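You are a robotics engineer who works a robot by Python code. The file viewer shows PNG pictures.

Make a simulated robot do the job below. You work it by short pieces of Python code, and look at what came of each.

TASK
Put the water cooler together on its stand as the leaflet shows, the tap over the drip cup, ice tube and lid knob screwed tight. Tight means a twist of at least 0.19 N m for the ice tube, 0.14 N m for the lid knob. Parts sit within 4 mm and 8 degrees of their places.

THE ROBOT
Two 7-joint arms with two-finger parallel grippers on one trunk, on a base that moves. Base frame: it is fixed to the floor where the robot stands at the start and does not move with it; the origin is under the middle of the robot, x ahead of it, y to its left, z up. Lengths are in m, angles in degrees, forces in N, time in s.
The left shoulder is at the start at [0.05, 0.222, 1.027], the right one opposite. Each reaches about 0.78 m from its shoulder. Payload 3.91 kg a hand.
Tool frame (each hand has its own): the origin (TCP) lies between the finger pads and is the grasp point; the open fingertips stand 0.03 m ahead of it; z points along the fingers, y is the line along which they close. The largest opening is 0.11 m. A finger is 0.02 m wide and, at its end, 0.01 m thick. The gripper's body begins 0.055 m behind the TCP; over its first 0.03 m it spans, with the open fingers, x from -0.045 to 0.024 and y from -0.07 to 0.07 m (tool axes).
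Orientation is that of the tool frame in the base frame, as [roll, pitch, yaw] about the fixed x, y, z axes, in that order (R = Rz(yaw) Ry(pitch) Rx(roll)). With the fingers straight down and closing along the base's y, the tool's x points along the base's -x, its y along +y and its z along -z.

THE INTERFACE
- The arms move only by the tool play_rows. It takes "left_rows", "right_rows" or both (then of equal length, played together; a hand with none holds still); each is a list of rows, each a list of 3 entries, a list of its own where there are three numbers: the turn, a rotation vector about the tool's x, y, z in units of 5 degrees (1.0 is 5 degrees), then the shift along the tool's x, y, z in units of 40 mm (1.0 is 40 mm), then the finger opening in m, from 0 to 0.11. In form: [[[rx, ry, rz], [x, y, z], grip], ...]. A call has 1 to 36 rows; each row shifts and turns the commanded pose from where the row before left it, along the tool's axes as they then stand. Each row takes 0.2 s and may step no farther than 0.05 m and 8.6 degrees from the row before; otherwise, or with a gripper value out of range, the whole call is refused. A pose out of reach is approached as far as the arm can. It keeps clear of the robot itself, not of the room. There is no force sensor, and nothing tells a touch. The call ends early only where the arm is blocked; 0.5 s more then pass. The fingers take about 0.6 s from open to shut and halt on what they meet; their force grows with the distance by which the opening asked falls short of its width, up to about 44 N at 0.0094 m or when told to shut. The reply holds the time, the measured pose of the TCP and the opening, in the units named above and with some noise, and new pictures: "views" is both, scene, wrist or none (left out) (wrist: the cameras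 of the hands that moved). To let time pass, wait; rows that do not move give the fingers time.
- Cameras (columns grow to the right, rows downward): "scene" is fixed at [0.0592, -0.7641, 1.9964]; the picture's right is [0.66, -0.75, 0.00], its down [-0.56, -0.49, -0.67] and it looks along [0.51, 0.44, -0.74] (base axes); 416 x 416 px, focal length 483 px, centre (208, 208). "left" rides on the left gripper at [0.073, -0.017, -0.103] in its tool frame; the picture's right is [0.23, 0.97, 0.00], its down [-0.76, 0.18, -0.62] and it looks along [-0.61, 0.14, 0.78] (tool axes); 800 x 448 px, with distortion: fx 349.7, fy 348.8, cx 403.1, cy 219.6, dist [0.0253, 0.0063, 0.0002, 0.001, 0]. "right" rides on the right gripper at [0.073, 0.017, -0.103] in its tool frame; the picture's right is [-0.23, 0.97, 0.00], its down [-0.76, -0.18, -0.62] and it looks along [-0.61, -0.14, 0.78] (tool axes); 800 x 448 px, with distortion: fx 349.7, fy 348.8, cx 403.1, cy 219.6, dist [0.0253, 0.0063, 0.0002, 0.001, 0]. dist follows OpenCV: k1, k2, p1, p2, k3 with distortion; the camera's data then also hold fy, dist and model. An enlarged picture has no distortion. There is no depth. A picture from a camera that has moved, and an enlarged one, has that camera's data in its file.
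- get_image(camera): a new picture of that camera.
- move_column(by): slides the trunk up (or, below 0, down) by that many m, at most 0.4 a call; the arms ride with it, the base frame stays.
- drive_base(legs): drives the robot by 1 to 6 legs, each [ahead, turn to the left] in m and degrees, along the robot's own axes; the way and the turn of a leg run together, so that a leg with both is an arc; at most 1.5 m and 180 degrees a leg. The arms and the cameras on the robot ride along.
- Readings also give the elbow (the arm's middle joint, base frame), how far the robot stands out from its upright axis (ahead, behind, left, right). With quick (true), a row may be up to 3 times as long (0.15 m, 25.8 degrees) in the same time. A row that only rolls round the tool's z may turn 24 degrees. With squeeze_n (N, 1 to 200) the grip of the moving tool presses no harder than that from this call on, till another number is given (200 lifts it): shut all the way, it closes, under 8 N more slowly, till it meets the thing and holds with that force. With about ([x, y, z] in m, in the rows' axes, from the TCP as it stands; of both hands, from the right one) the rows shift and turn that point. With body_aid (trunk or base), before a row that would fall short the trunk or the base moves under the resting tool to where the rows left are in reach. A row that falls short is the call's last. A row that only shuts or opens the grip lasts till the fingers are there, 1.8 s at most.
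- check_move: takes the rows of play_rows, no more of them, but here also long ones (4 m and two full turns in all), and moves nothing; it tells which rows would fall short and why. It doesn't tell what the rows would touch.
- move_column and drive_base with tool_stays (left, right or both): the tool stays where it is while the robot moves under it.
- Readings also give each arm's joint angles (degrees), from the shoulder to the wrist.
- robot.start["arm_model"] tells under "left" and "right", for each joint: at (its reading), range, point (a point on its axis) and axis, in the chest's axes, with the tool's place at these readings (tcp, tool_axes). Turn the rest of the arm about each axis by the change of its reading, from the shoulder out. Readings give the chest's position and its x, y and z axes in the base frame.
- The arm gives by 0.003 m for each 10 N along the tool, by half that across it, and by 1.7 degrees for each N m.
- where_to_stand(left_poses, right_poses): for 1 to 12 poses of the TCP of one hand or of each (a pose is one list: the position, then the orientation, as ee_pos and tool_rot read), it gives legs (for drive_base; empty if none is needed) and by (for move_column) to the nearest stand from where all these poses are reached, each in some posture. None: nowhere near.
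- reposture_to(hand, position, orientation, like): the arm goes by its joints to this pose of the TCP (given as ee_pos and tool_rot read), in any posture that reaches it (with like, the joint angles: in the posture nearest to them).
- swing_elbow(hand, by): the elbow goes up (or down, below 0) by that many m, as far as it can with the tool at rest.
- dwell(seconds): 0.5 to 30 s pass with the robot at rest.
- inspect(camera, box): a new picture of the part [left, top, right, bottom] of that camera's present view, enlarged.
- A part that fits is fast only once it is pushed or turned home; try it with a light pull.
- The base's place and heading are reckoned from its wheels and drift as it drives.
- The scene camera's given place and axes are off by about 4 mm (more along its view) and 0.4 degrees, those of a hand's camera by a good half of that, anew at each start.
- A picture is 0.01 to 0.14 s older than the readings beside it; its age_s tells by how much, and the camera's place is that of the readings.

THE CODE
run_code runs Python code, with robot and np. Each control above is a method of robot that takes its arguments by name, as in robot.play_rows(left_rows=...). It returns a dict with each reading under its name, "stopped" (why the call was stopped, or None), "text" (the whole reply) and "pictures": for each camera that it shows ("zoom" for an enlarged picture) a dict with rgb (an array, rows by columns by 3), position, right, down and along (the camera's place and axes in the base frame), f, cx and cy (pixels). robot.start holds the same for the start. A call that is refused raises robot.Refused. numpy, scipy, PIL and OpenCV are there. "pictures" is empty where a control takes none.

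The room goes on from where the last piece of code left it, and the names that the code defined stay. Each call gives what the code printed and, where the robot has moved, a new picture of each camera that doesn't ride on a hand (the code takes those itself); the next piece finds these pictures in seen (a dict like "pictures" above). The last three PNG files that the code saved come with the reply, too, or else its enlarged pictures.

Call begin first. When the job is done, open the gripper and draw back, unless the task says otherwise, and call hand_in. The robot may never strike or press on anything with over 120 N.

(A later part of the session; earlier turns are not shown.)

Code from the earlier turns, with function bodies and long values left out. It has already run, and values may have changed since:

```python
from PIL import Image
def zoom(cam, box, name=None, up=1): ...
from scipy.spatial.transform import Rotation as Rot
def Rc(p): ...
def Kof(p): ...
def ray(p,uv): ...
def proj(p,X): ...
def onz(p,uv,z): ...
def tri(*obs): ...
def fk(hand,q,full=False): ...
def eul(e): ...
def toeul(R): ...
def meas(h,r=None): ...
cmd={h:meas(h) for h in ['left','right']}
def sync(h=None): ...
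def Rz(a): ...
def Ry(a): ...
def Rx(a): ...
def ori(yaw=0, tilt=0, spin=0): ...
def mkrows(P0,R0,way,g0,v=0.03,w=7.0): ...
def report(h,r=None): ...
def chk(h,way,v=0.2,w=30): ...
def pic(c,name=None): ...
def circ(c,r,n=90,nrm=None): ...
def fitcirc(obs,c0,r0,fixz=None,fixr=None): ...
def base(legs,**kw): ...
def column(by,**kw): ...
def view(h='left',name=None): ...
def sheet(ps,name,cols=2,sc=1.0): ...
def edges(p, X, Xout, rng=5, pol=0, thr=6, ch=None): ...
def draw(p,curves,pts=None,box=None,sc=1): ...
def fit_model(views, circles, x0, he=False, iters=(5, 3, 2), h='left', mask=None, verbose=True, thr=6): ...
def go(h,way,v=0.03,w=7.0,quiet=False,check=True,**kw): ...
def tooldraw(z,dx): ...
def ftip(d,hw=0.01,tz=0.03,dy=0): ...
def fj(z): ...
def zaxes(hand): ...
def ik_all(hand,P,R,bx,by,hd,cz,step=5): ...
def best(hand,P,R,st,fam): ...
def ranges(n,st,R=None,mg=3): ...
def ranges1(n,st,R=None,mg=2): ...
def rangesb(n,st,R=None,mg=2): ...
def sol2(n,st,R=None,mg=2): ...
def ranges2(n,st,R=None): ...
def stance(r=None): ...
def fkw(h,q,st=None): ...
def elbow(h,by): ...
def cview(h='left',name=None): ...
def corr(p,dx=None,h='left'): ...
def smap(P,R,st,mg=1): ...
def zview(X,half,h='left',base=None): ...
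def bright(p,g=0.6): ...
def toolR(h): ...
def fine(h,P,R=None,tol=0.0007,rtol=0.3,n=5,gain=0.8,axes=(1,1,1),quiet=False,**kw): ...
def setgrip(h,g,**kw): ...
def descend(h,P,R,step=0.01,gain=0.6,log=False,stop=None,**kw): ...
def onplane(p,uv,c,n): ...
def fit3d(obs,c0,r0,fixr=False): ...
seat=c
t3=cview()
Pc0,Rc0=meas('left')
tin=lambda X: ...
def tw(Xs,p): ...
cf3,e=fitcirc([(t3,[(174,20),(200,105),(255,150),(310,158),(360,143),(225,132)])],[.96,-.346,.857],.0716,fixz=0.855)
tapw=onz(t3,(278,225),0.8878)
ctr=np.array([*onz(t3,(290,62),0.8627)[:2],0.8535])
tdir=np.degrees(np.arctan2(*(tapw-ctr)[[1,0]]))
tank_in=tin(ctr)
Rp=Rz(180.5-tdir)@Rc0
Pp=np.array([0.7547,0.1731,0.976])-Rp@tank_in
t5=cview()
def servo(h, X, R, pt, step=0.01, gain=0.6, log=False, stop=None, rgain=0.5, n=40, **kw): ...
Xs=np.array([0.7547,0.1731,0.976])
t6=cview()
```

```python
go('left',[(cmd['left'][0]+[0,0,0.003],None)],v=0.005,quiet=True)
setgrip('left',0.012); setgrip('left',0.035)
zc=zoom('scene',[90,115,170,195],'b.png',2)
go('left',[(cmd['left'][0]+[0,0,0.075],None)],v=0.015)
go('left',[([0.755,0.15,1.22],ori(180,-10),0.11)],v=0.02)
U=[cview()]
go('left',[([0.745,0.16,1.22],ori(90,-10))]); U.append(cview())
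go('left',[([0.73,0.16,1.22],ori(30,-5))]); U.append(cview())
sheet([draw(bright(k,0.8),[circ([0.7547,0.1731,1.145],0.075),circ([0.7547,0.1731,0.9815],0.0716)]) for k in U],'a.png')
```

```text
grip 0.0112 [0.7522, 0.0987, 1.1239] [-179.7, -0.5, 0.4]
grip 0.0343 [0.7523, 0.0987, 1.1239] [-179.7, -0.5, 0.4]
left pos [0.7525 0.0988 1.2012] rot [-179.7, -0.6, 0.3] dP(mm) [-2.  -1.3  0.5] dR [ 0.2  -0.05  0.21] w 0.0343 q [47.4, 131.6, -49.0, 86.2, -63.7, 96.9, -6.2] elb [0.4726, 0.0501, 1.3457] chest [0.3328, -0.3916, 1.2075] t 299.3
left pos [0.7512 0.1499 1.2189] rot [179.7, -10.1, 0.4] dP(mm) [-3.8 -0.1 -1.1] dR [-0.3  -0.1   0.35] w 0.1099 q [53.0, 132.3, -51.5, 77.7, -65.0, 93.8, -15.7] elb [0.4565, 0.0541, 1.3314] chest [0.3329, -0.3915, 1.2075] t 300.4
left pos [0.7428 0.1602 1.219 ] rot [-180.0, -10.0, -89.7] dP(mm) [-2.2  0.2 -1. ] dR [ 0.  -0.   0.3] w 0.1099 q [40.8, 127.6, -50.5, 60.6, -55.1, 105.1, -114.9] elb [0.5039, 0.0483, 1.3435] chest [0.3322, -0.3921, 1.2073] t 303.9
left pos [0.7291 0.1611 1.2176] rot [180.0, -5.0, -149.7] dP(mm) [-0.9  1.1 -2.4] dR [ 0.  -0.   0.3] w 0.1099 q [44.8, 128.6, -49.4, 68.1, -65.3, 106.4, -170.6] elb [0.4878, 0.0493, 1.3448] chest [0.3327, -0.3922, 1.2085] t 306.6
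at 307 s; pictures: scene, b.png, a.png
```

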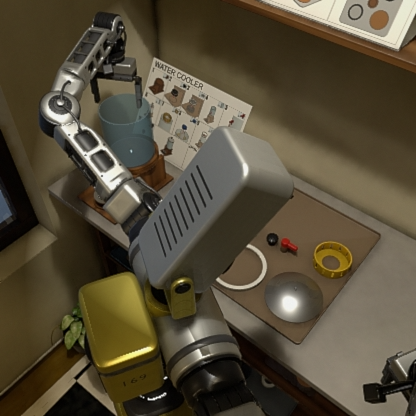

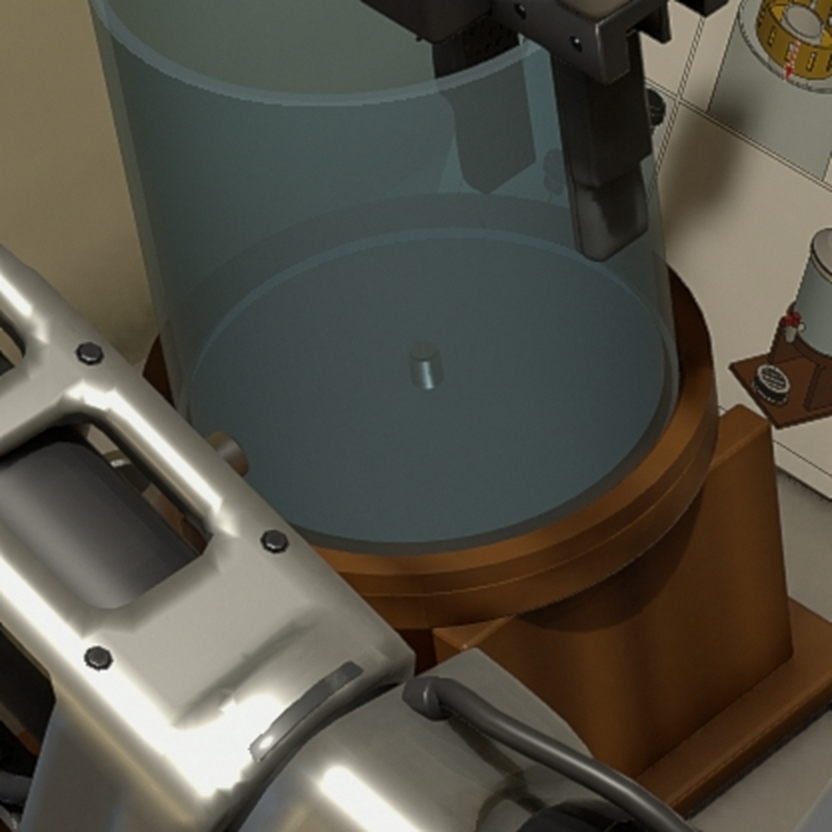

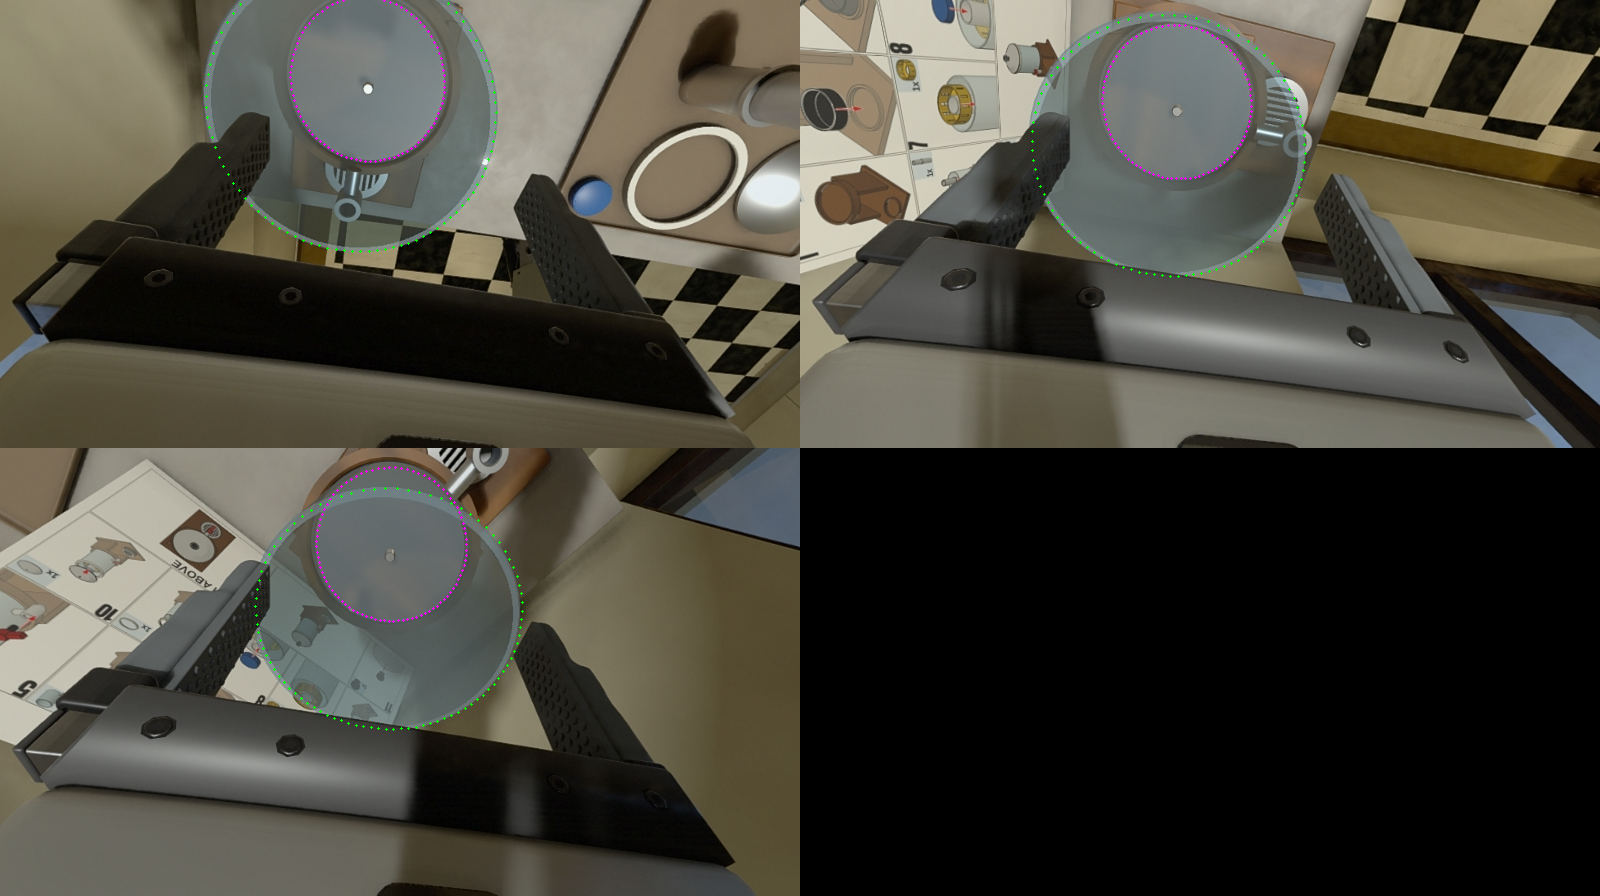

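```python
x,_,ob=fit_model(U,lambda x:[(x[:3],x[3],0)],[0.7547,0.1731,1.145,0.075],iters=(3,2),thr=4); tank2=x
print('stud',tri((U[0],(368,89)),(U[1],(377,112)),(U[2],(390,109))))
tp=tri((U[0],(347,209)),(U[1],(497,144)),(U[2],(491,11))); print('tap',tp)
go('left',[([0.70,0.15,1.21],ori(90,0)),([0.62,0.13,1.20],ori(150,-10))])
base([[0,12]],tool_stays='left'); column(-0.03,tool_stays='left'); report('left')
go('left',[([0.615,0.17,1.16],ori(180,-20),0.05),([0.625,0.17,1.10],ori(180,-20))],v=0.02)
TP=[zview(tp[0],0.03)]
sheet([TP[0],TP[0]['full']],'a.png')
zc=zoom('scene',[70,120,140,190],'b.png',2)
```

```text
x [0.7551 0.1726 1.1448 0.0753] he [-0.7273 -2.412  -0.9227] [-0.0389  0.1787 -0.0787] med res 0.1990312360275479 139
stud (array([0.7555, 0.1727, 0.993 ]), array([0.0005, 0.0005, 0.0007]))
tap (array([0.645 , 0.1717, 1.0234]), array([0.0007, 0.0017, 0.0011]))
left pos [0.6189 0.1283 1.1981] rot [-179.8, -9.7, -29.7] dP(mm) [-1.1 -1.7 -1.9] dR [0.32 0.16 0.33] w 0.1099 q [81.0, 146.9, -58.2, 97.4, -70.6, 108.3, -44.5] elb [0.349, 0.0479, 1.2557] chest [0.3323, -0.3921, 1.2108] t 311.1
None [0.3309, -0.3917, -15.7] [0.3325, -0.392, 1.2061] 313.8 [0.368, 0.293, 0.652, 0.559]
None [0.3345, -0.3919, 1.1792] [-0.419, 0.063] 315.0
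left pos [0.6242 0.1277 1.1993] rot [179.9, -10.0, -30.3] dP(mm) [0. 0. 0.] dR [0. 0. 0.] w 0.1099 q [70.5, 129.7, -46.0, 95.5, -66.4, 108.8, -37.4] elb [0.3458, 0.0845, 1.2562] chest [0.3345, -0.3919, 1.1792] t 315.0
left pos [0.6251 0.1683 1.0977] rot [-179.9, -19.9, -0.2] dP(mm) [ 0.1 -1.7 -2.3] dR [ 0.09  0.1  -0.17] w 0.0503 q [80.1, 139.1, -70.2, 104.0, -73.7, 81.8, -17.2] elb [0.2981, 0.0634, 1.2163] chest [0.333, -0.3918, 1.1761] t 317.1
at 318 s; pictures: scene, a.png, b.png
```

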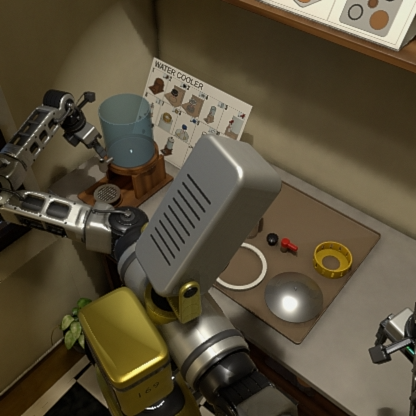

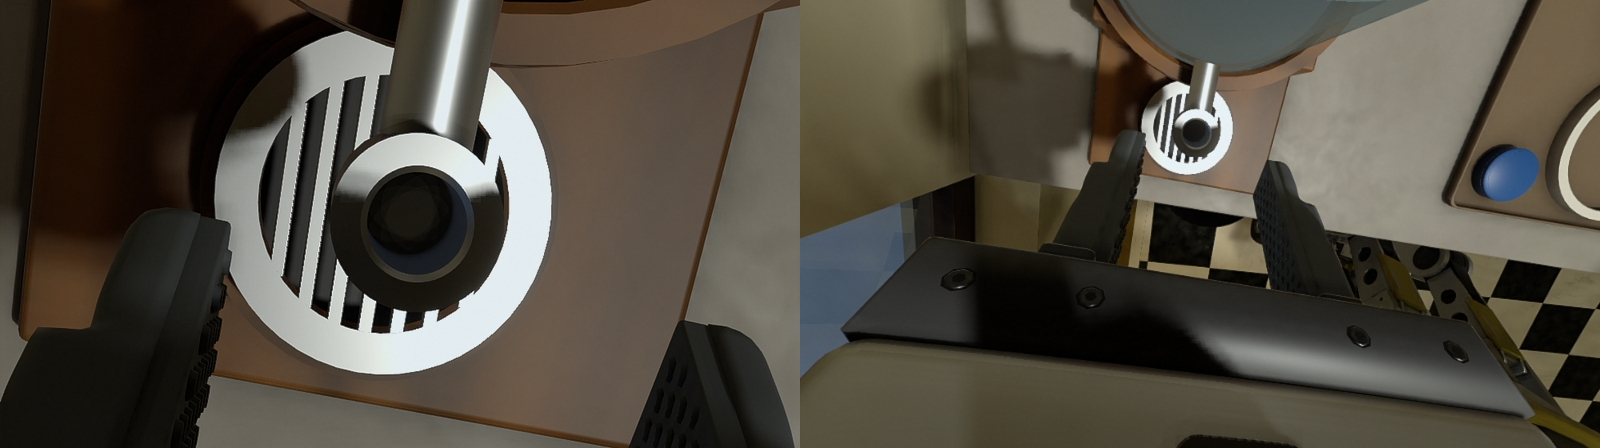

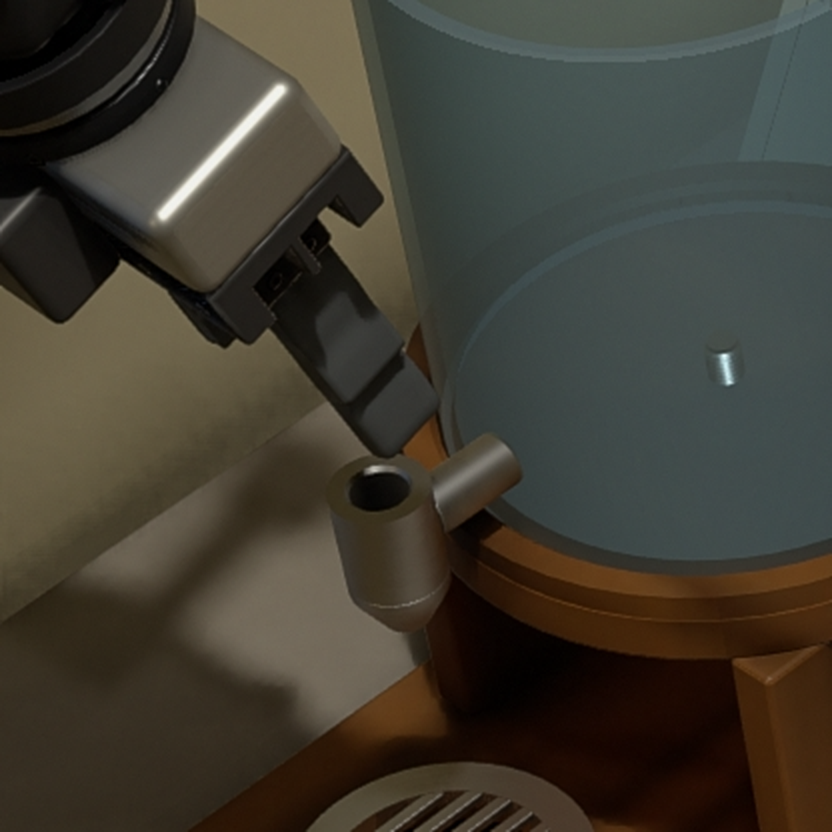

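```python
ztap=zc
go('left',[([0.60,0.15,1.10],ori(130,-5)),([0.60,0.14,1.09],ori(60,5))],v=0.02); TP.append(zview(tp[0],0.03))
sheet([bright(k) for k in TP],'a.png')
```

```text
left pos [0.5997 0.1388 1.0907] rot [179.9, 5.1, -120.2] dP(mm) [-0.3 -1.2  0.7] dR [ 0.14  0.04 -0.19] w 0.0503 q [82.5, 134.8, -68.4, 111.1, -83.3, 100.1, -126.7] elb [0.3167, 0.0789, 1.2128] chest [0.3315, -0.3914, 1.1764] t 321.9
at 322 s; pictures: scene, a.png
```

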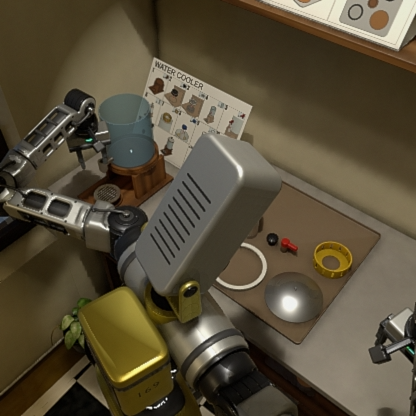

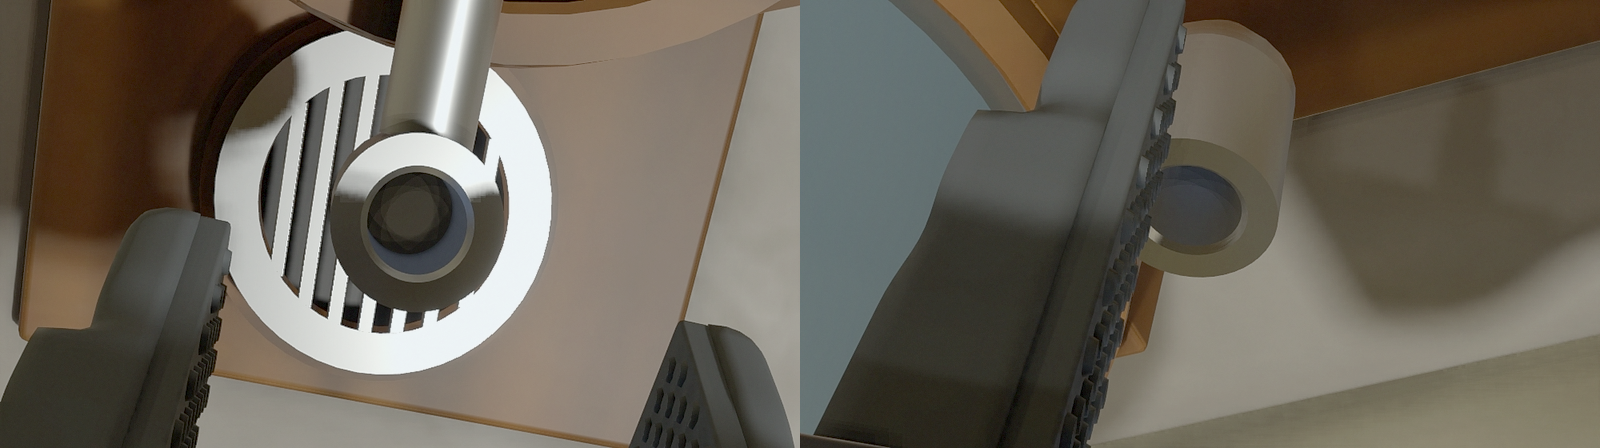

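```python
hole,e=fitcirc([(TP[0],[(361,222),(420,165),(474,222),(416,282)]),(TP[1],[(447,210),(398,254),(395,163),(355,235)])],tp[0],.0086); print(hole,e)
c,e=fitcirc([(TP[0],[(333,222),(420,138),(505,222),(417,311)]),(TP[1],[(477,210),(400,277),(390,138)])],tp[0],.013); print(c,e)
c,e=fitcirc([(TP[0],[(367,222),(420,171),(468,222),(416,276)])],tp[0],.0086,fixz=hole[2]-0.001); print(c,e)
c,e=fitcirc([(TP[0],[(367,207),(411,172),(452,210),(410,254)])],tp[0],.0086,fixr=c[3]); print('bottom',c,e)
go('left',[([0.63,0.06,1.12],ori(80,0),0.06),([0.72,0.0,1.12],ori(110,0)),([0.80,-0.05,1.13],ori(110,0))])
base([[0,-20]]); column(-0.06,tool_stays='left'); report('left')
go('left',[([0.88,-0.33,1.12],ori(90,0)),([0.87,-0.39,1.0],ori(90,0))],v=0.025)
H=[zview([0.857,-0.365,0.89],0.05)]
sheet([bright(H[0]),H[0]['full']],'a.png')
zc=zoom('scene',[250,205,320,275],'b.png',2)
```

```text
[0.6455 0.1693 1.0221 0.0084] 0.00022281123252585304
[0.6454 0.169  1.0228 0.0127] 0.00021574689934597183
[0.6454 0.1693 1.0211 0.0076] 4.7300888321030705e-05
bottom [0.6434 0.1676 0.9746 0.0076] 0.00026477013823038124
left pos [ 0.7978 -0.0521  1.1297] rot [179.8, 0.1, -70.1] dP(mm) [-2.2 -2.1 -0.3] dR [ 0.03  0.22 -0.1 ] w 0.0602 q [-3.5, 108.9, 14.3, 99.3, -69.4, 97.1, -40.8] elb [0.5421, 0.0701, 1.2767] chest [0.3315, -0.3912, 1.1768] t 325.5
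None [0.3322, -0.3907, -35.0] [0.3314, -0.3915, 1.1768] 327.3 [0.439, 0.293, 0.566, 0.56]
None [0.333, -0.3918, 1.1198] [-0.36, 0.123] 328.9
left pos [ 0.885  -0.225   1.1287] rot [179.8, 0.1, -89.5] dP(mm) [0. 0. 0.] dR [0. 0. 0.] w 0.0602 q [-3.9, 115.3, 18.7, 93.0, -63.4, 101.9, -43.6] elb [0.6755, -0.0348, 1.2523] chest [0.333, -0.3918, 1.1198] t 328.9
left pos [ 0.8709 -0.3884  0.9998] rot [-179.8, -0.1, -89.9] dP(mm) [ 0.9  1.6 -0.2] dR [-0.1 -0.2  0.1] w 0.0602 q [-36.0, 134.1, 28.1, 100.7, -57.4, 69.7, -25.8] elb [0.7384, -0.1477, 1.2804] chest [0.3332, -0.3919, 1.1172] t 331.6
at 332 s; pictures: scene, a.png, b.png
```

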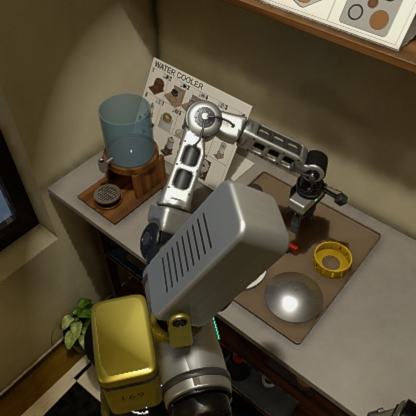

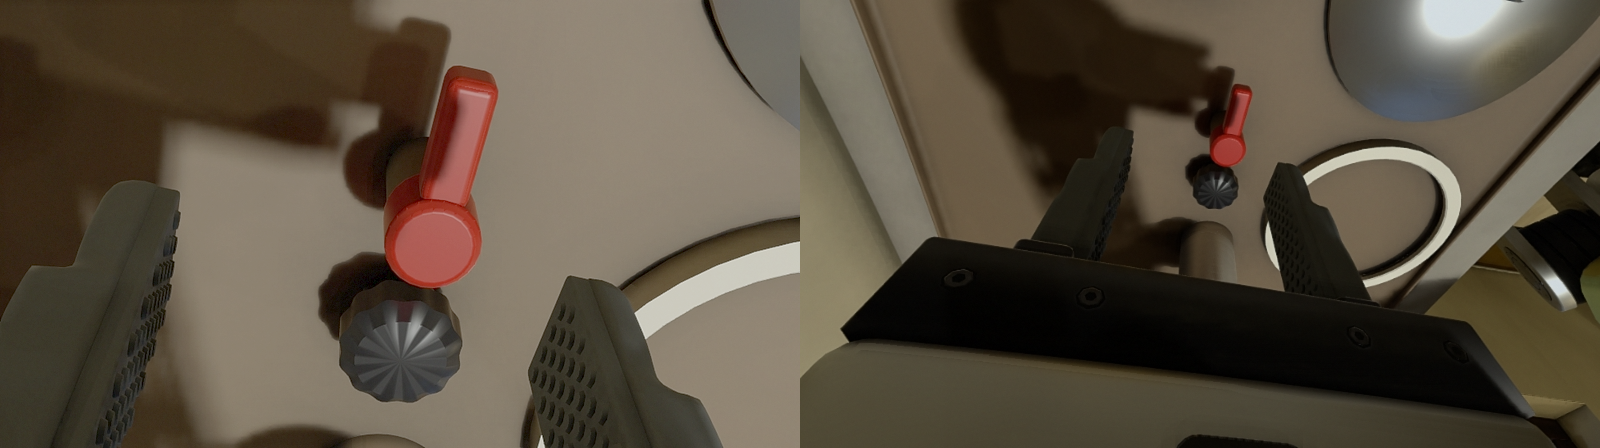

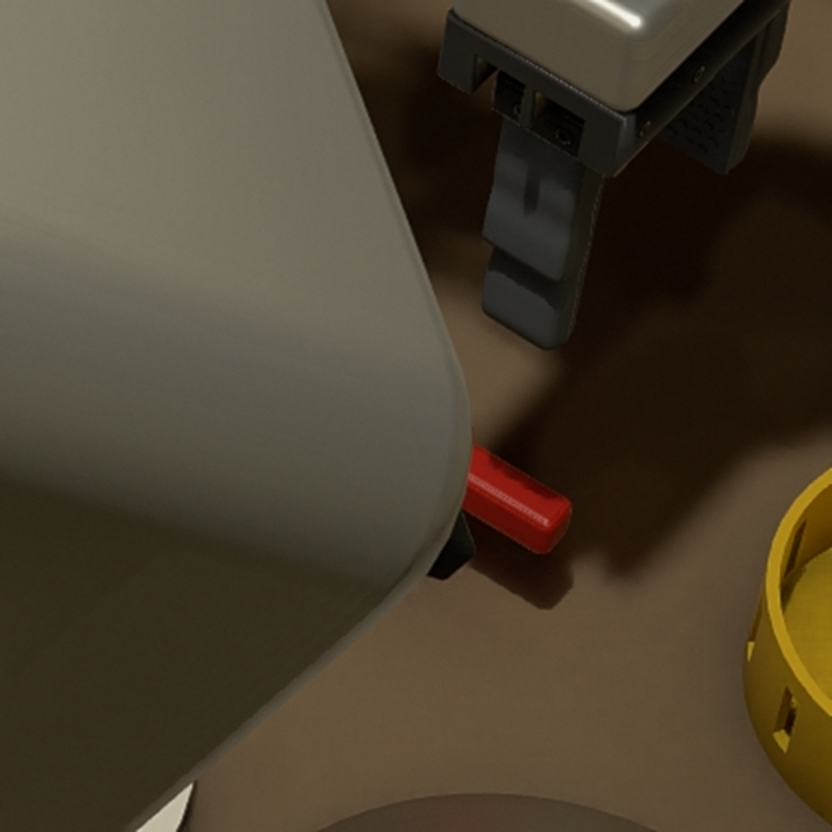

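```python
go('left',[([0.92,-0.39,1.0],ori(130,0)),([0.93,-0.37,0.98],ori(180,10)),([0.92,-0.37,0.93],ori(180,25))],v=0.025)
H.append(zview([0.857,-0.365,0.88],0.05))
sheet([bright(H[0]),bright(H[1])],'a.png')
```

```text
left pos [ 0.9199 -0.3701  0.931 ] rot [179.8, 24.8, 0.0] dP(mm) [-0.1 -0.1  1. ] dR [-0.18 -0.2   0.08] w 0.0602 q [-61.9, 140.5, 28.2, 65.0, -33.2, 84.8, 34.8] elb [0.782, -0.2126, 1.2131] chest [0.3323, -0.3911, 1.1174] t 335.9
at 336 s; pictures: scene, a.png
```

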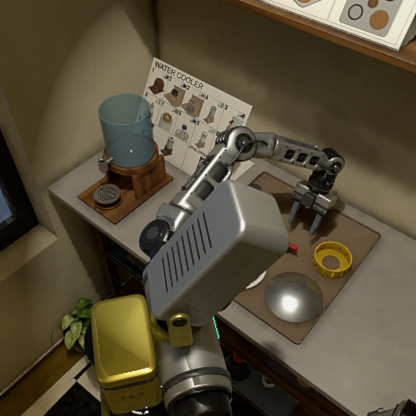

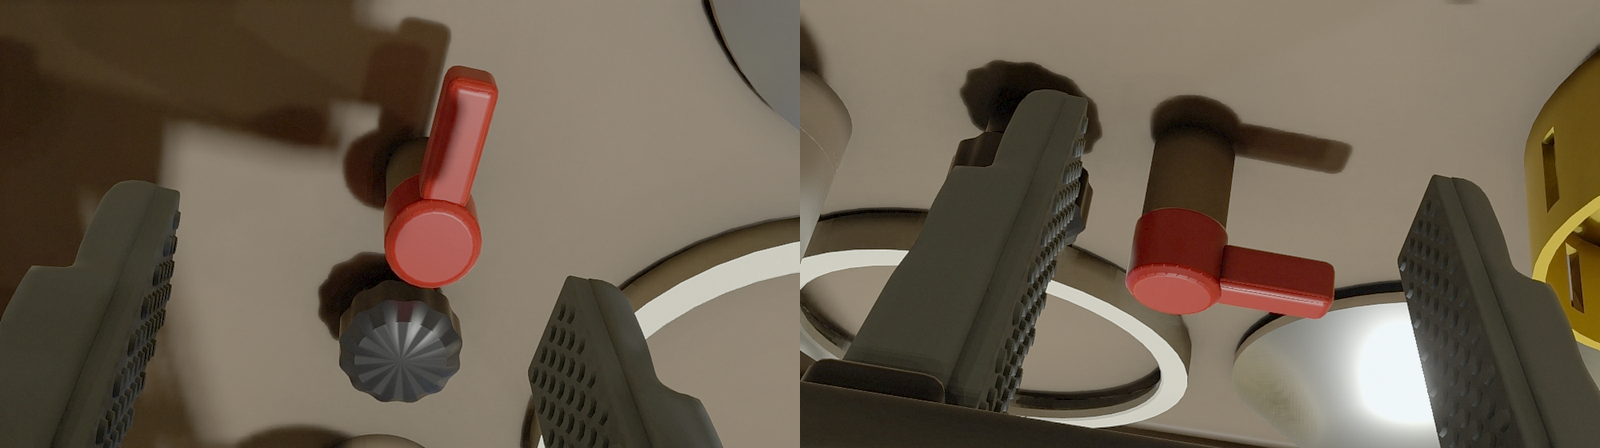

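```python
top,res=tri((H[0],(432,246)),(H[1],(373,291))); print(top,res)
c,e=fitcirc([(H[0],[(384,245),(481,242),(432,288),(434,200)])],top,.012,fixz=top[2]-0.0015); print(c,e); hub=c
def zat(p,uv,c,r):
    # height at which the ray meets the near side of an upright cylinder
    v=ray(p,uv); o=p['position'][:2]-np.array(c[:2]); a=v[:2]@v[:2]; b=o@v[:2]; d=b*b-a*(o@o-r*r); t=(-b-np.sqrt(max(d,0)))/a; return p['position'][2]+t*v[2]
print('hub bottom',zat(H[1],(380,209),top,hub[3]),'holder bottom',zat(H[1],(395,125),top,0.0115))
tip,res=tri((H[0],(473,88)),(H[1],(528,305))); print(tip,res,np.degrees(np.arctan2(*(tip-top)[[1,0]])))
a=onz(H[0],[(447,90),(424,192),(497,92),(467,198)],tip[2]-0.001); print(np.degrees(np.arctan2(*(a[0]-a[1])[[1,0]])),np.degrees(np.arctan2(*(a[2]-a[3])[[1,0]])),np.linalg.norm(a[0]-a[2]))
print('knob',onz(H[0],(401,356),0.886),onz(H[0],(401,356),0.895))
for R in (ori(270,-15),): print(smap([0.857,-0.35,0.92],R,stance()))
```

```text
[ 0.8487 -0.362   0.8944] [0.001 0.001]
[ 0.8488 -0.3625  0.8929  0.0119] 9.73124566677286e-06
hub bottom 0.8787262763785909 holder bottom 0.8523866340948121
[ 0.85   -0.4006  0.8914] [0.0005 0.0005] -88.14686248764264
-86.61477677128079 -87.97919464895142 0.011217663764982788
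knob [ 0.8467 -0.3248  0.886 ] [ 0.8485 -0.3306  0.895 ]
...............|....1232.......
at 336 s; pictures: none, as the robot has not moved
```

```python
Rg=ori(272.2,-15); Xh=np.array([0.849,-0.3622,0.888]); pt=np.array([0,0,0.024]); Pg=Xh-Rg@pt
go('left',[([0.91,-0.38,0.99],ori(180,10)),([0.88,-0.385,1.0],ori(230,-8)),(Pg+[0,0,0.06],Rg,0.045)],v=0.025)
servo('left',Xh+[0,0,0.025],Rg,pt,step=0.012,stop=0.005)
h2=zview(top,0.04)
sheet([draw(bright(h2),[circ(hub[:3],hub[3],40)]),h2['full']],'a.png')
```

```text
left pos [ 0.8488 -0.3679  0.9721] rot [-179.9, -14.7, 92.2] dP(mm) [-0.4  0.5  0.9] dR [-0.3   0.09  0.03] w 0.0454 q [-40.2, 140.2, 26.8, 103.5, -61.1, 75.1, 162.8] elb [0.7422, -0.1801, 1.2856] chest [0.3334, -0.3911, 1.1163] t 340.4
at 343 s; pictures: scene, a.png
```

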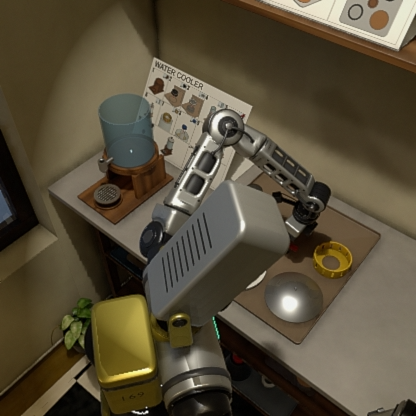

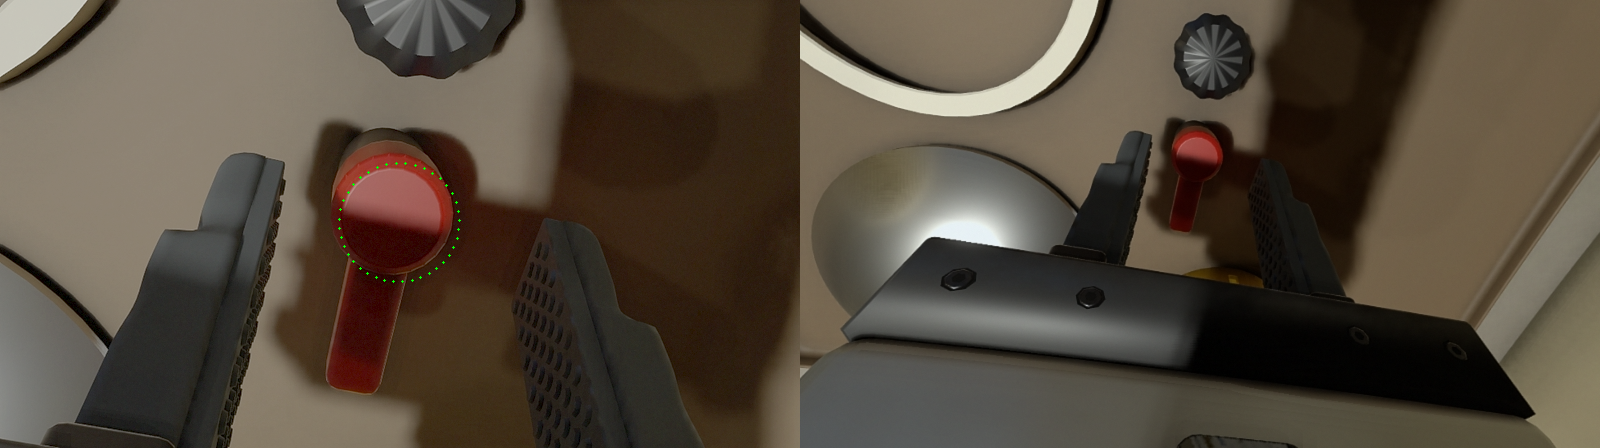

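```python
c,e=fitcirc([(h2,[(333,216),(453,217),(392,275),(352,258),(436,257)])],top,.012,fixz=0.8929); print(c,e)
Xh[:2]=c[:2]
servo('left',Xh,Rg,pt,step=0.007,stop=0.005,log=True)
fine('left',Xh-Rg@pt,Rg,tol=0.0008,n=3,gain=0.5)
setgrip('left',0.03); setgrip('left',0.0,squeeze_n=30)
h3=zview(top,0.04); report('left')
sheet([draw(bright(h3),[circ([*c[:2],0.8929],hub[3],40)]),h3['full']],'a.png')
```

```text
[ 0.8474 -0.3615  0.8929  0.0118] 7.28546570292802e-05
 z 0.9078 lag 2.2 xy [ 0.4 -0.4] rot [ 0.3   0.01 -0.1 ]
 z 0.8996 lag 1.0 xy [-0.6 -0.6] rot [0.3  0.01 0.  ]
 z 0.8927 lag 1.2 xy [-0.4  0.7] rot [-0.3  -0.11  0.07]
 z 0.8880 lag 1.2 xy [-0.9  1.2] rot [-0.3  -0.11  0.07]
fine [ 0.8488 -0.3685  0.9123] err [ 1.2 -0.8  1.1] rot err [-0.3  -0.11  0.07] aim-meas [-0.8  0.4 -2.3] w 0.0454
grip 0.0303 [0.8487, -0.3686, 0.9123] [179.4, -15.1, 92.3]
grip 0.0227 [0.8485, -0.3687, 0.9123] [179.5, -15.1, 92.3]
left pos [ 0.8485 -0.3687  0.9123] rot [179.5, -15.1, 92.3] dP(mm) [ 0.5 -0.6  2.3] dR [ 0.01 -0.24 -0.16] w 0.0227 q [-48.6, 141.2, 25.6, 104.0, -66.2, 67.1, 166.7] elb [0.7588, -0.1995, 1.2588] chest [0.3331, -0.3917, 1.1181] t 349.1
at 349 s; pictures: scene, a.png
```

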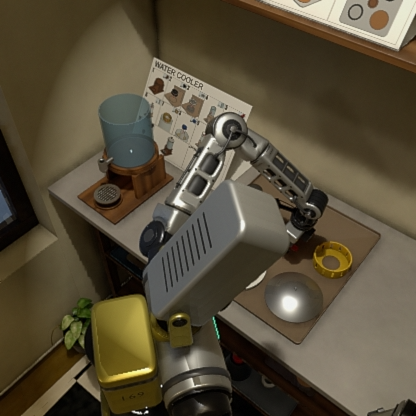

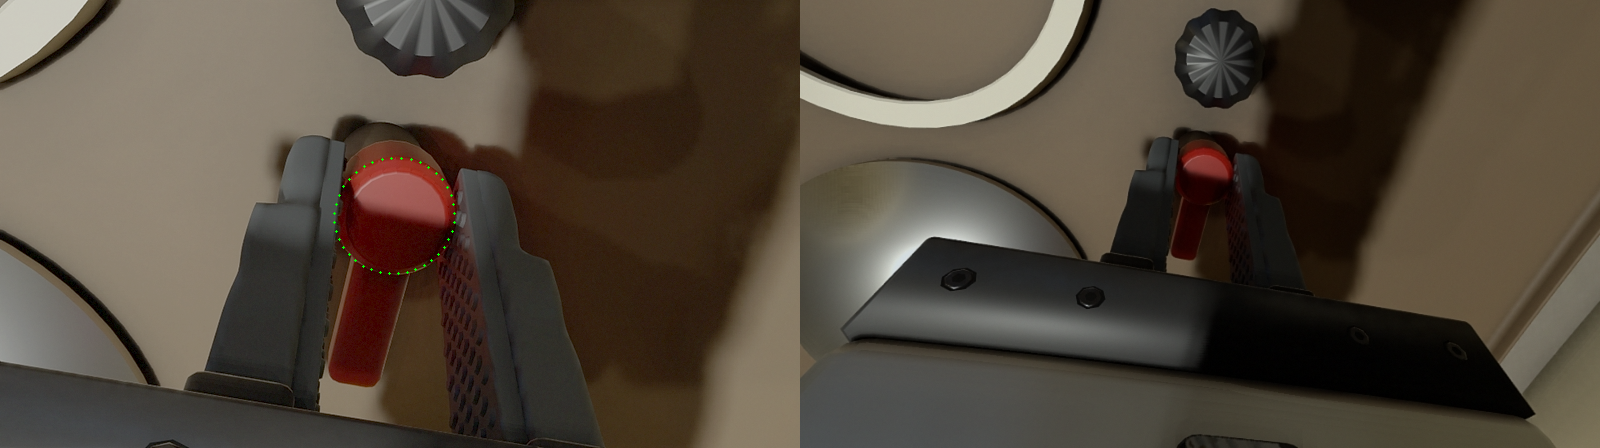

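```python
Pc0,Rc0=meas('left'); X0=Pc0+Rc0@pt
servo('left',X0+[0,0,0.035],Rc0,pt,step=0.005,log=True,stop=0.007)
go('left',[(cmd['left'][0]+[0,0,0.02],None)],v=0.01)
P,R=meas('left')
h4=zview(P+R@np.array([0,0,0.03]),0.04)
sheet([bright(h4),h4['full']],'a.png')
zc=zoom('scene',[255,195,325,265],'b.png',2)
```

```text
z 0.8923 lag -0.5 xy [-0.9 -0.1] rot [0. 0. 0.]
 z 0.8973 lag -0.5 xy [-2.2  1.8] rot [-0.1   0.09 -0.17]
 z 0.9022 lag -0.4 xy [-0.9 -0.6] rot [-0.02  0.58  0.16]
 z 0.9061 lag 0.7 xy [ 0.5 -0.1] rot [-0.02  0.58  0.26]
 z 0.9133 lag -1.5 xy [ 0.8 -0.1] rot [-0.08 -0.39 -0.  ]
 z 0.9178 lag -1.0 xy [ 1.8 -0.3] rot [-0.09 -0.29  0.02]
 z 0.9210 lag 0.8 xy [ 1.3 -0.6] rot [-0.09 -0.29  0.02]
 z 0.9264 lag -1.4 xy [-0.1  0.3] rot [0.3  0.01 0.  ]
left pos [ 0.8483 -0.3704  0.9684] rot [179.5, -15.4, 92.3] dP(mm) [ 0.7 -2.3  0.3] dR [ 0.11 -0.09 -0.03] w 0.0227 q [-42.3, 138.8, 29.5, 103.6, -63.8, 76.9, 164.8] elb [0.7485, -0.1785, 1.2768] chest [0.3324, -0.3916, 1.1176] t 354.9
at 355 s; pictures: scene, a.png, b.png
```

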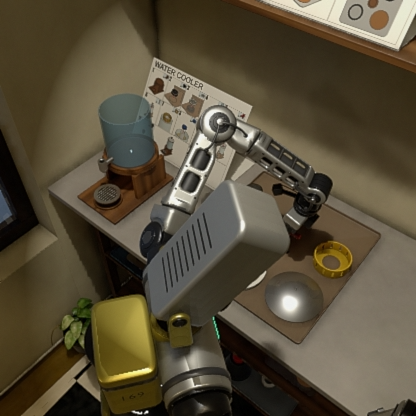

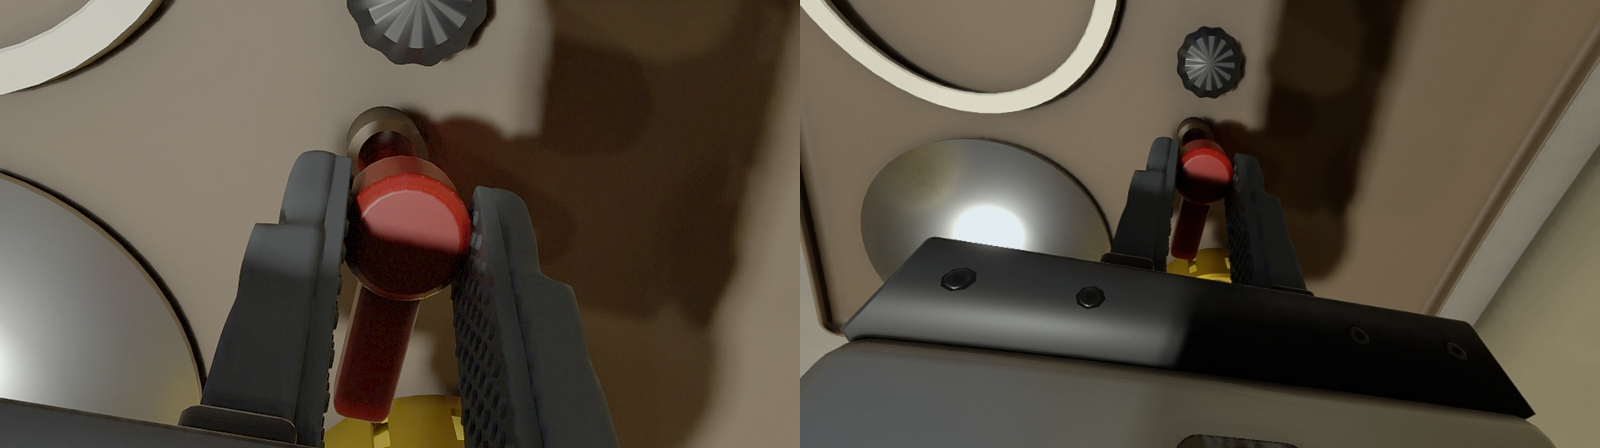

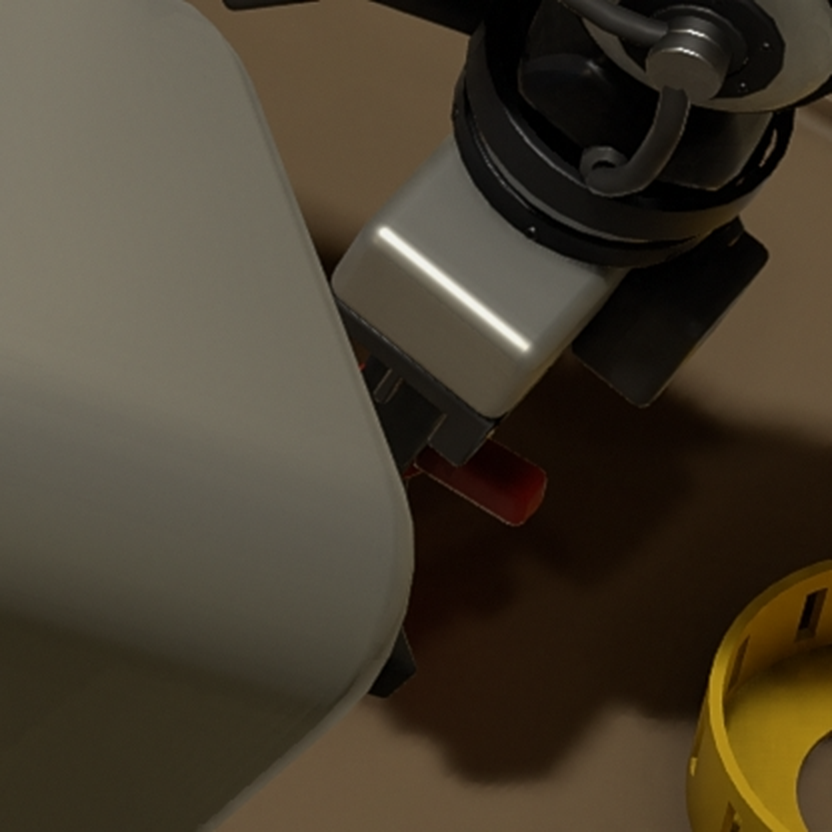

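```python
cc,e=fitcirc([(h4,[(344,240),(470,238),(405,301),(364,284),(452,281)])],h4['P']+h4['R']@pt,.0119,fixz=(h4['P']+h4['R']@Rc0.T@(np.array([*c[:2],0.8929])-Pc0))[2]); print(cc,e)
hub_in=h4['R'].T@(cc[:3]-h4['P']); ax_in=Rc0.T@np.array([0,0,-1.]); print(hub_in,ax_in)
go('left',[([0.87,-0.37,1.06],ori(240,-15)),([0.88,-0.33,1.13],ori(200,-15)),([0.88,-0.23,1.14],ori(165,-15))],v=0.025)
column(0.06); base([[0,19.5]]); report('left')
Rp=Rz(-91.7)@Rc0; print(toeul(Rp))
go('left',[([0.69,0.01,1.15],Rp),([0.61,0.09,1.13],Rp),([0.615,0.15,1.11],Rp)],v=0.025)
h5=zview(hole[:3],0.035)
sheet([draw(bright(h5),[circ(hole[:3],hole[3],40)]),h5['full']],'a.png')
zc=zoom('scene',[70,120,140,190],'b.png',2)
```

```text
[ 0.8489 -0.363   0.9489  0.0117] 7.940908420832671e-05
[0.0016 0.0008 0.0205] [-0.2605 -0.0084  0.9654]
left pos [ 0.8788 -0.2287  1.1397] rot [179.7, -14.9, -15.1] dP(mm) [-1.2  1.3 -0.3] dR [-0.25  0.17 -0.18] w 0.0227 q [-5.6, 100.1, 38.9, 104.1, -80.5, 107.3, 39.0] elb [0.6867, -0.0113, 1.1801] chest [0.3338, -0.3915, 1.1165] t 359.0
None [0.3313, -0.3911, 1.176] [-0.42, 0.063] 360.3
None [0.334, -0.3908, -16.5] [0.3313, -0.3911, 1.1761] 361.9 [0.413, 0.293, 0.575, 0.559]
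left pos [ 0.7986 -0.0648  1.2   ] rot [179.9, -14.9, 3.6] dP(mm) [0. 0. 0.] dR [0. 0. 0.] w 0.0227 q [-7.1, 100.0, 40.6, 104.1, -80.6, 107.7, 39.3] elb [0.5487, 0.0807, 1.2348] chest [0.3313, -0.3911, 1.1761] t 361.9
[179.5 -15.1   0.6]
left pos [0.6143 0.1504 1.1077] rot [179.6, -15.0, 0.6] dP(mm) [-0.7  0.4 -2.3] dR [0.1  0.1  0.03] w 0.0227 q [83.3, 138.5, -66.2, 106.2, -75.7, 92.3, -12.0] elb [0.3047, 0.0681, 1.2013] chest [0.3317, -0.3919, 1.1723] t 366.0
at 366 s; pictures: scene, a.png, b.png
```

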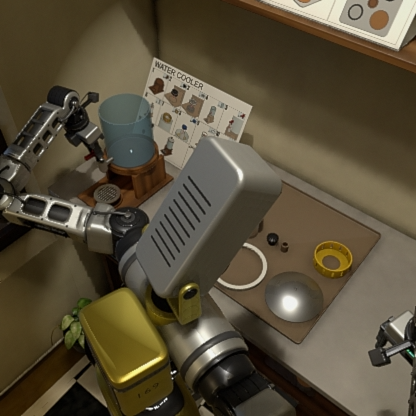

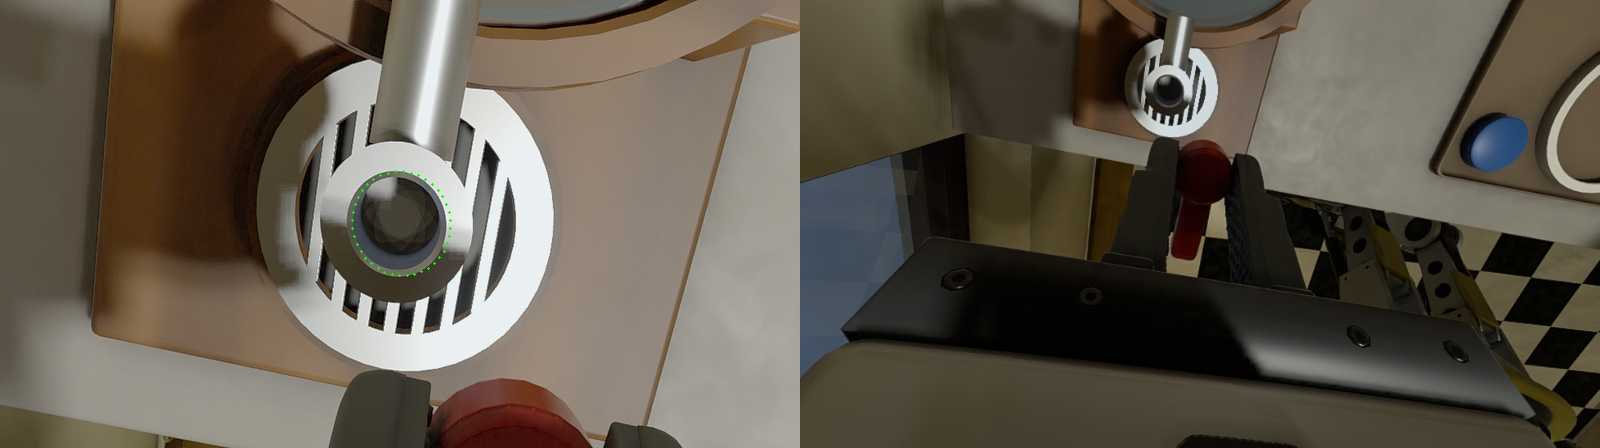

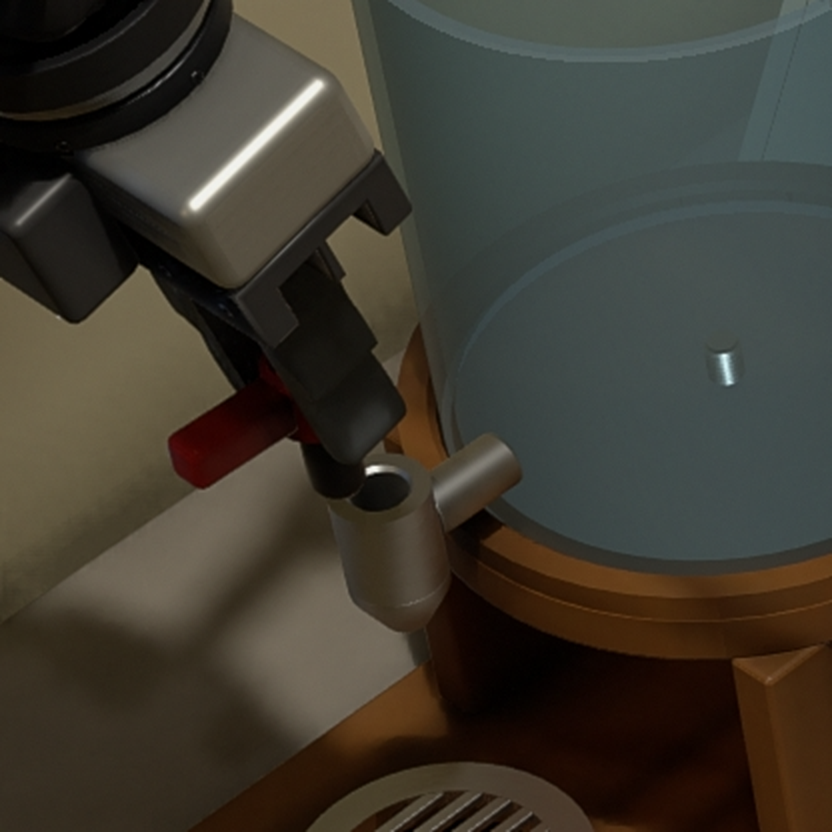

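```python
c,e=fitcirc([(h5,[(348,222),(399,170),(446,223),(396,275)])],hole[:3],.0084,fixz=1.0225); print(c,e); Xt=np.array([c[0],c[1],1.0225])
tip_in=hub_in+ax_in*(0.0142+0.021)
go('left',[(Xt+[0,0,0.03]-Rp@tip_in,Rp)],v=0.015)
servo('left',Xt+[0,0,0.006],Rp,tip_in,step=0.006,log=True,stop=0.005)
def szoom(box,name,sc=2):
    z=zoom('scene',box,name,sc); z['done']=True; return z
s1=szoom([70,120,140,190],'b.png')
Image.fromarray(bright(s1,0.6)['rgb'][160:330,90:260]).resize((850,850),Image.BICUBIC).save('b.png')
h6=zview(Xt,0.035); sheet([draw(bright(h6),[circ(Xt,0.0127,40)]),h6['full']],'a.png')
```

```text
[0.6455 0.17   1.0225 0.0084] 5.8513115459952546e-05
left pos [0.6382 0.171  1.1069] rot [179.6, -15.0, 0.7] dP(mm) [-0.4  0.1 -0.2] dR [0.1  0.1  0.13] w 0.0227 q [81.4, 133.6, -66.8, 99.5, -77.0, 91.1, -13.9] elb [0.3267, 0.0803, 1.2071] chest [0.3316, -0.3919, 1.1724] t 367.5
 z 1.0461 lag -0.4 xy [-0.1  1.2] rot [0.1  0.1  0.03]
 z 1.0383 lag -2.2 xy [0.3 0.3] rot [0.09 0.2  0.13]
 z 1.0333 lag -1.2 xy [ 0.3 -0.5] rot [-0.29 -0.3  -0.08]
 z 1.0280 lag -1.6 xy [0.3 1. ] rot [-0.29 -0.2   0.12]
at 370 s; pictures: scene, b.png, a.png
```

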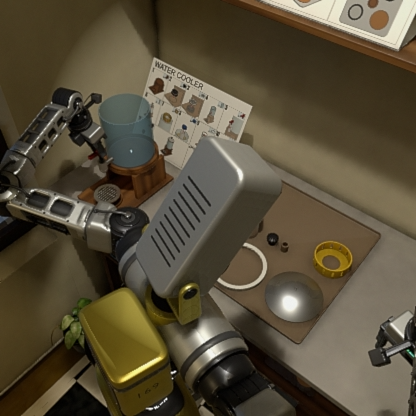

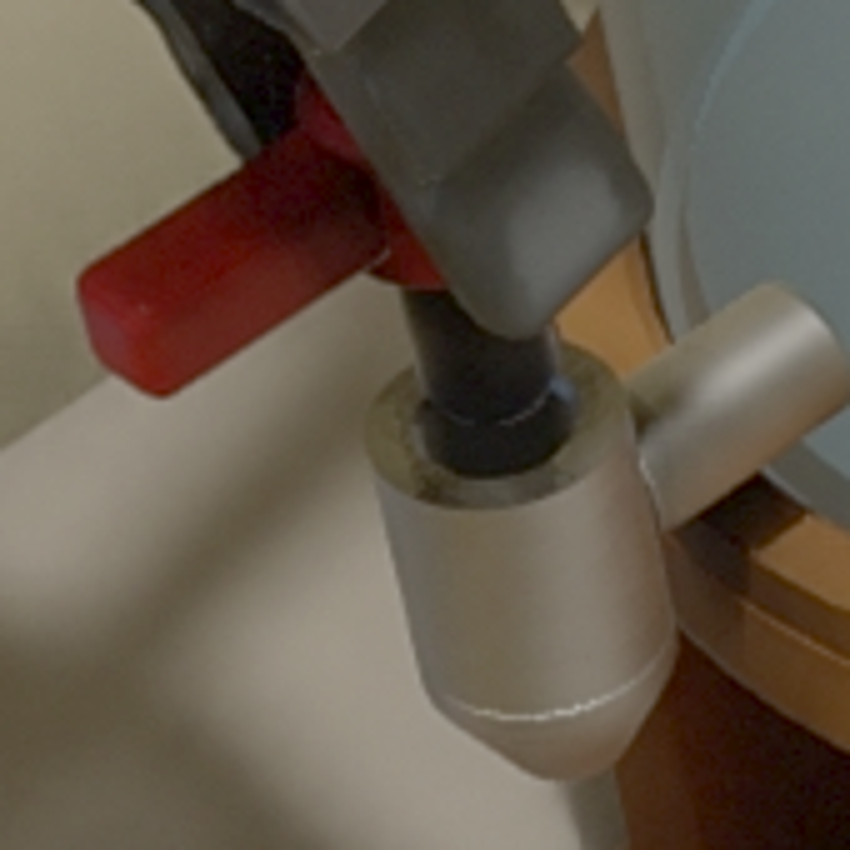

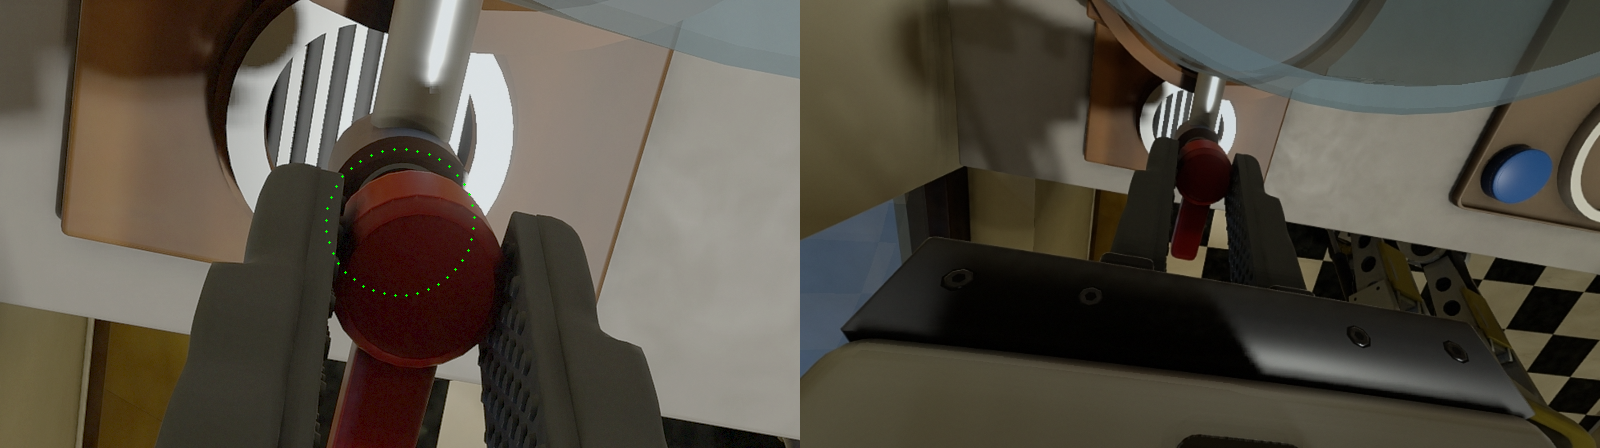

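```python
g5,e=fitcirc([(h5,[(258,210),(553,215),(405,370),(300,320),(510,325),(300,105),(510,110)])],[.638,.169,.889],.0417,fixz=0.889); print(g5,e)
g6,e=fitcirc([(h6,[(227,125),(513,125),(250,50),(490,50),(250,205),(495,195)])],[.638,.169,.889],.0417,fixz=0.889); print(g6,e)
print(onz(h5,(95,333),0.862),onz(h6,(64,233),0.862))
h7=zview(Xt+[0.005,0,0],0.016)
sheet([draw(bright(h7),[circ(Xt,0.0127,60),circ(Xt,0.0084,60)])],'a.png',1,1.6)
report('left')
```

```text
[0.6368 0.1685 0.889  0.0411] 0.00025663649449407213
[0.6396 0.1688 0.889  0.0413] 0.00020864963856893632
[0.5815 0.2562 0.862 ] [0.5839 0.2564 0.862 ]
left pos [0.6387 0.1722 1.0828] rot [179.2, -15.3, 0.8] dP(mm) [ 0.3  2.  -1.4] dR [-0.29 -0.15  0.22] w 0.0227 q [82.8, 134.4, -71.5, 100.8, -77.8, 87.5, -14.5] elb [0.3238, 0.0797, 1.2048] chest [0.3317, -0.3918, 1.1724] t 370.8
at 371 s; pictures: scene, a.png
```

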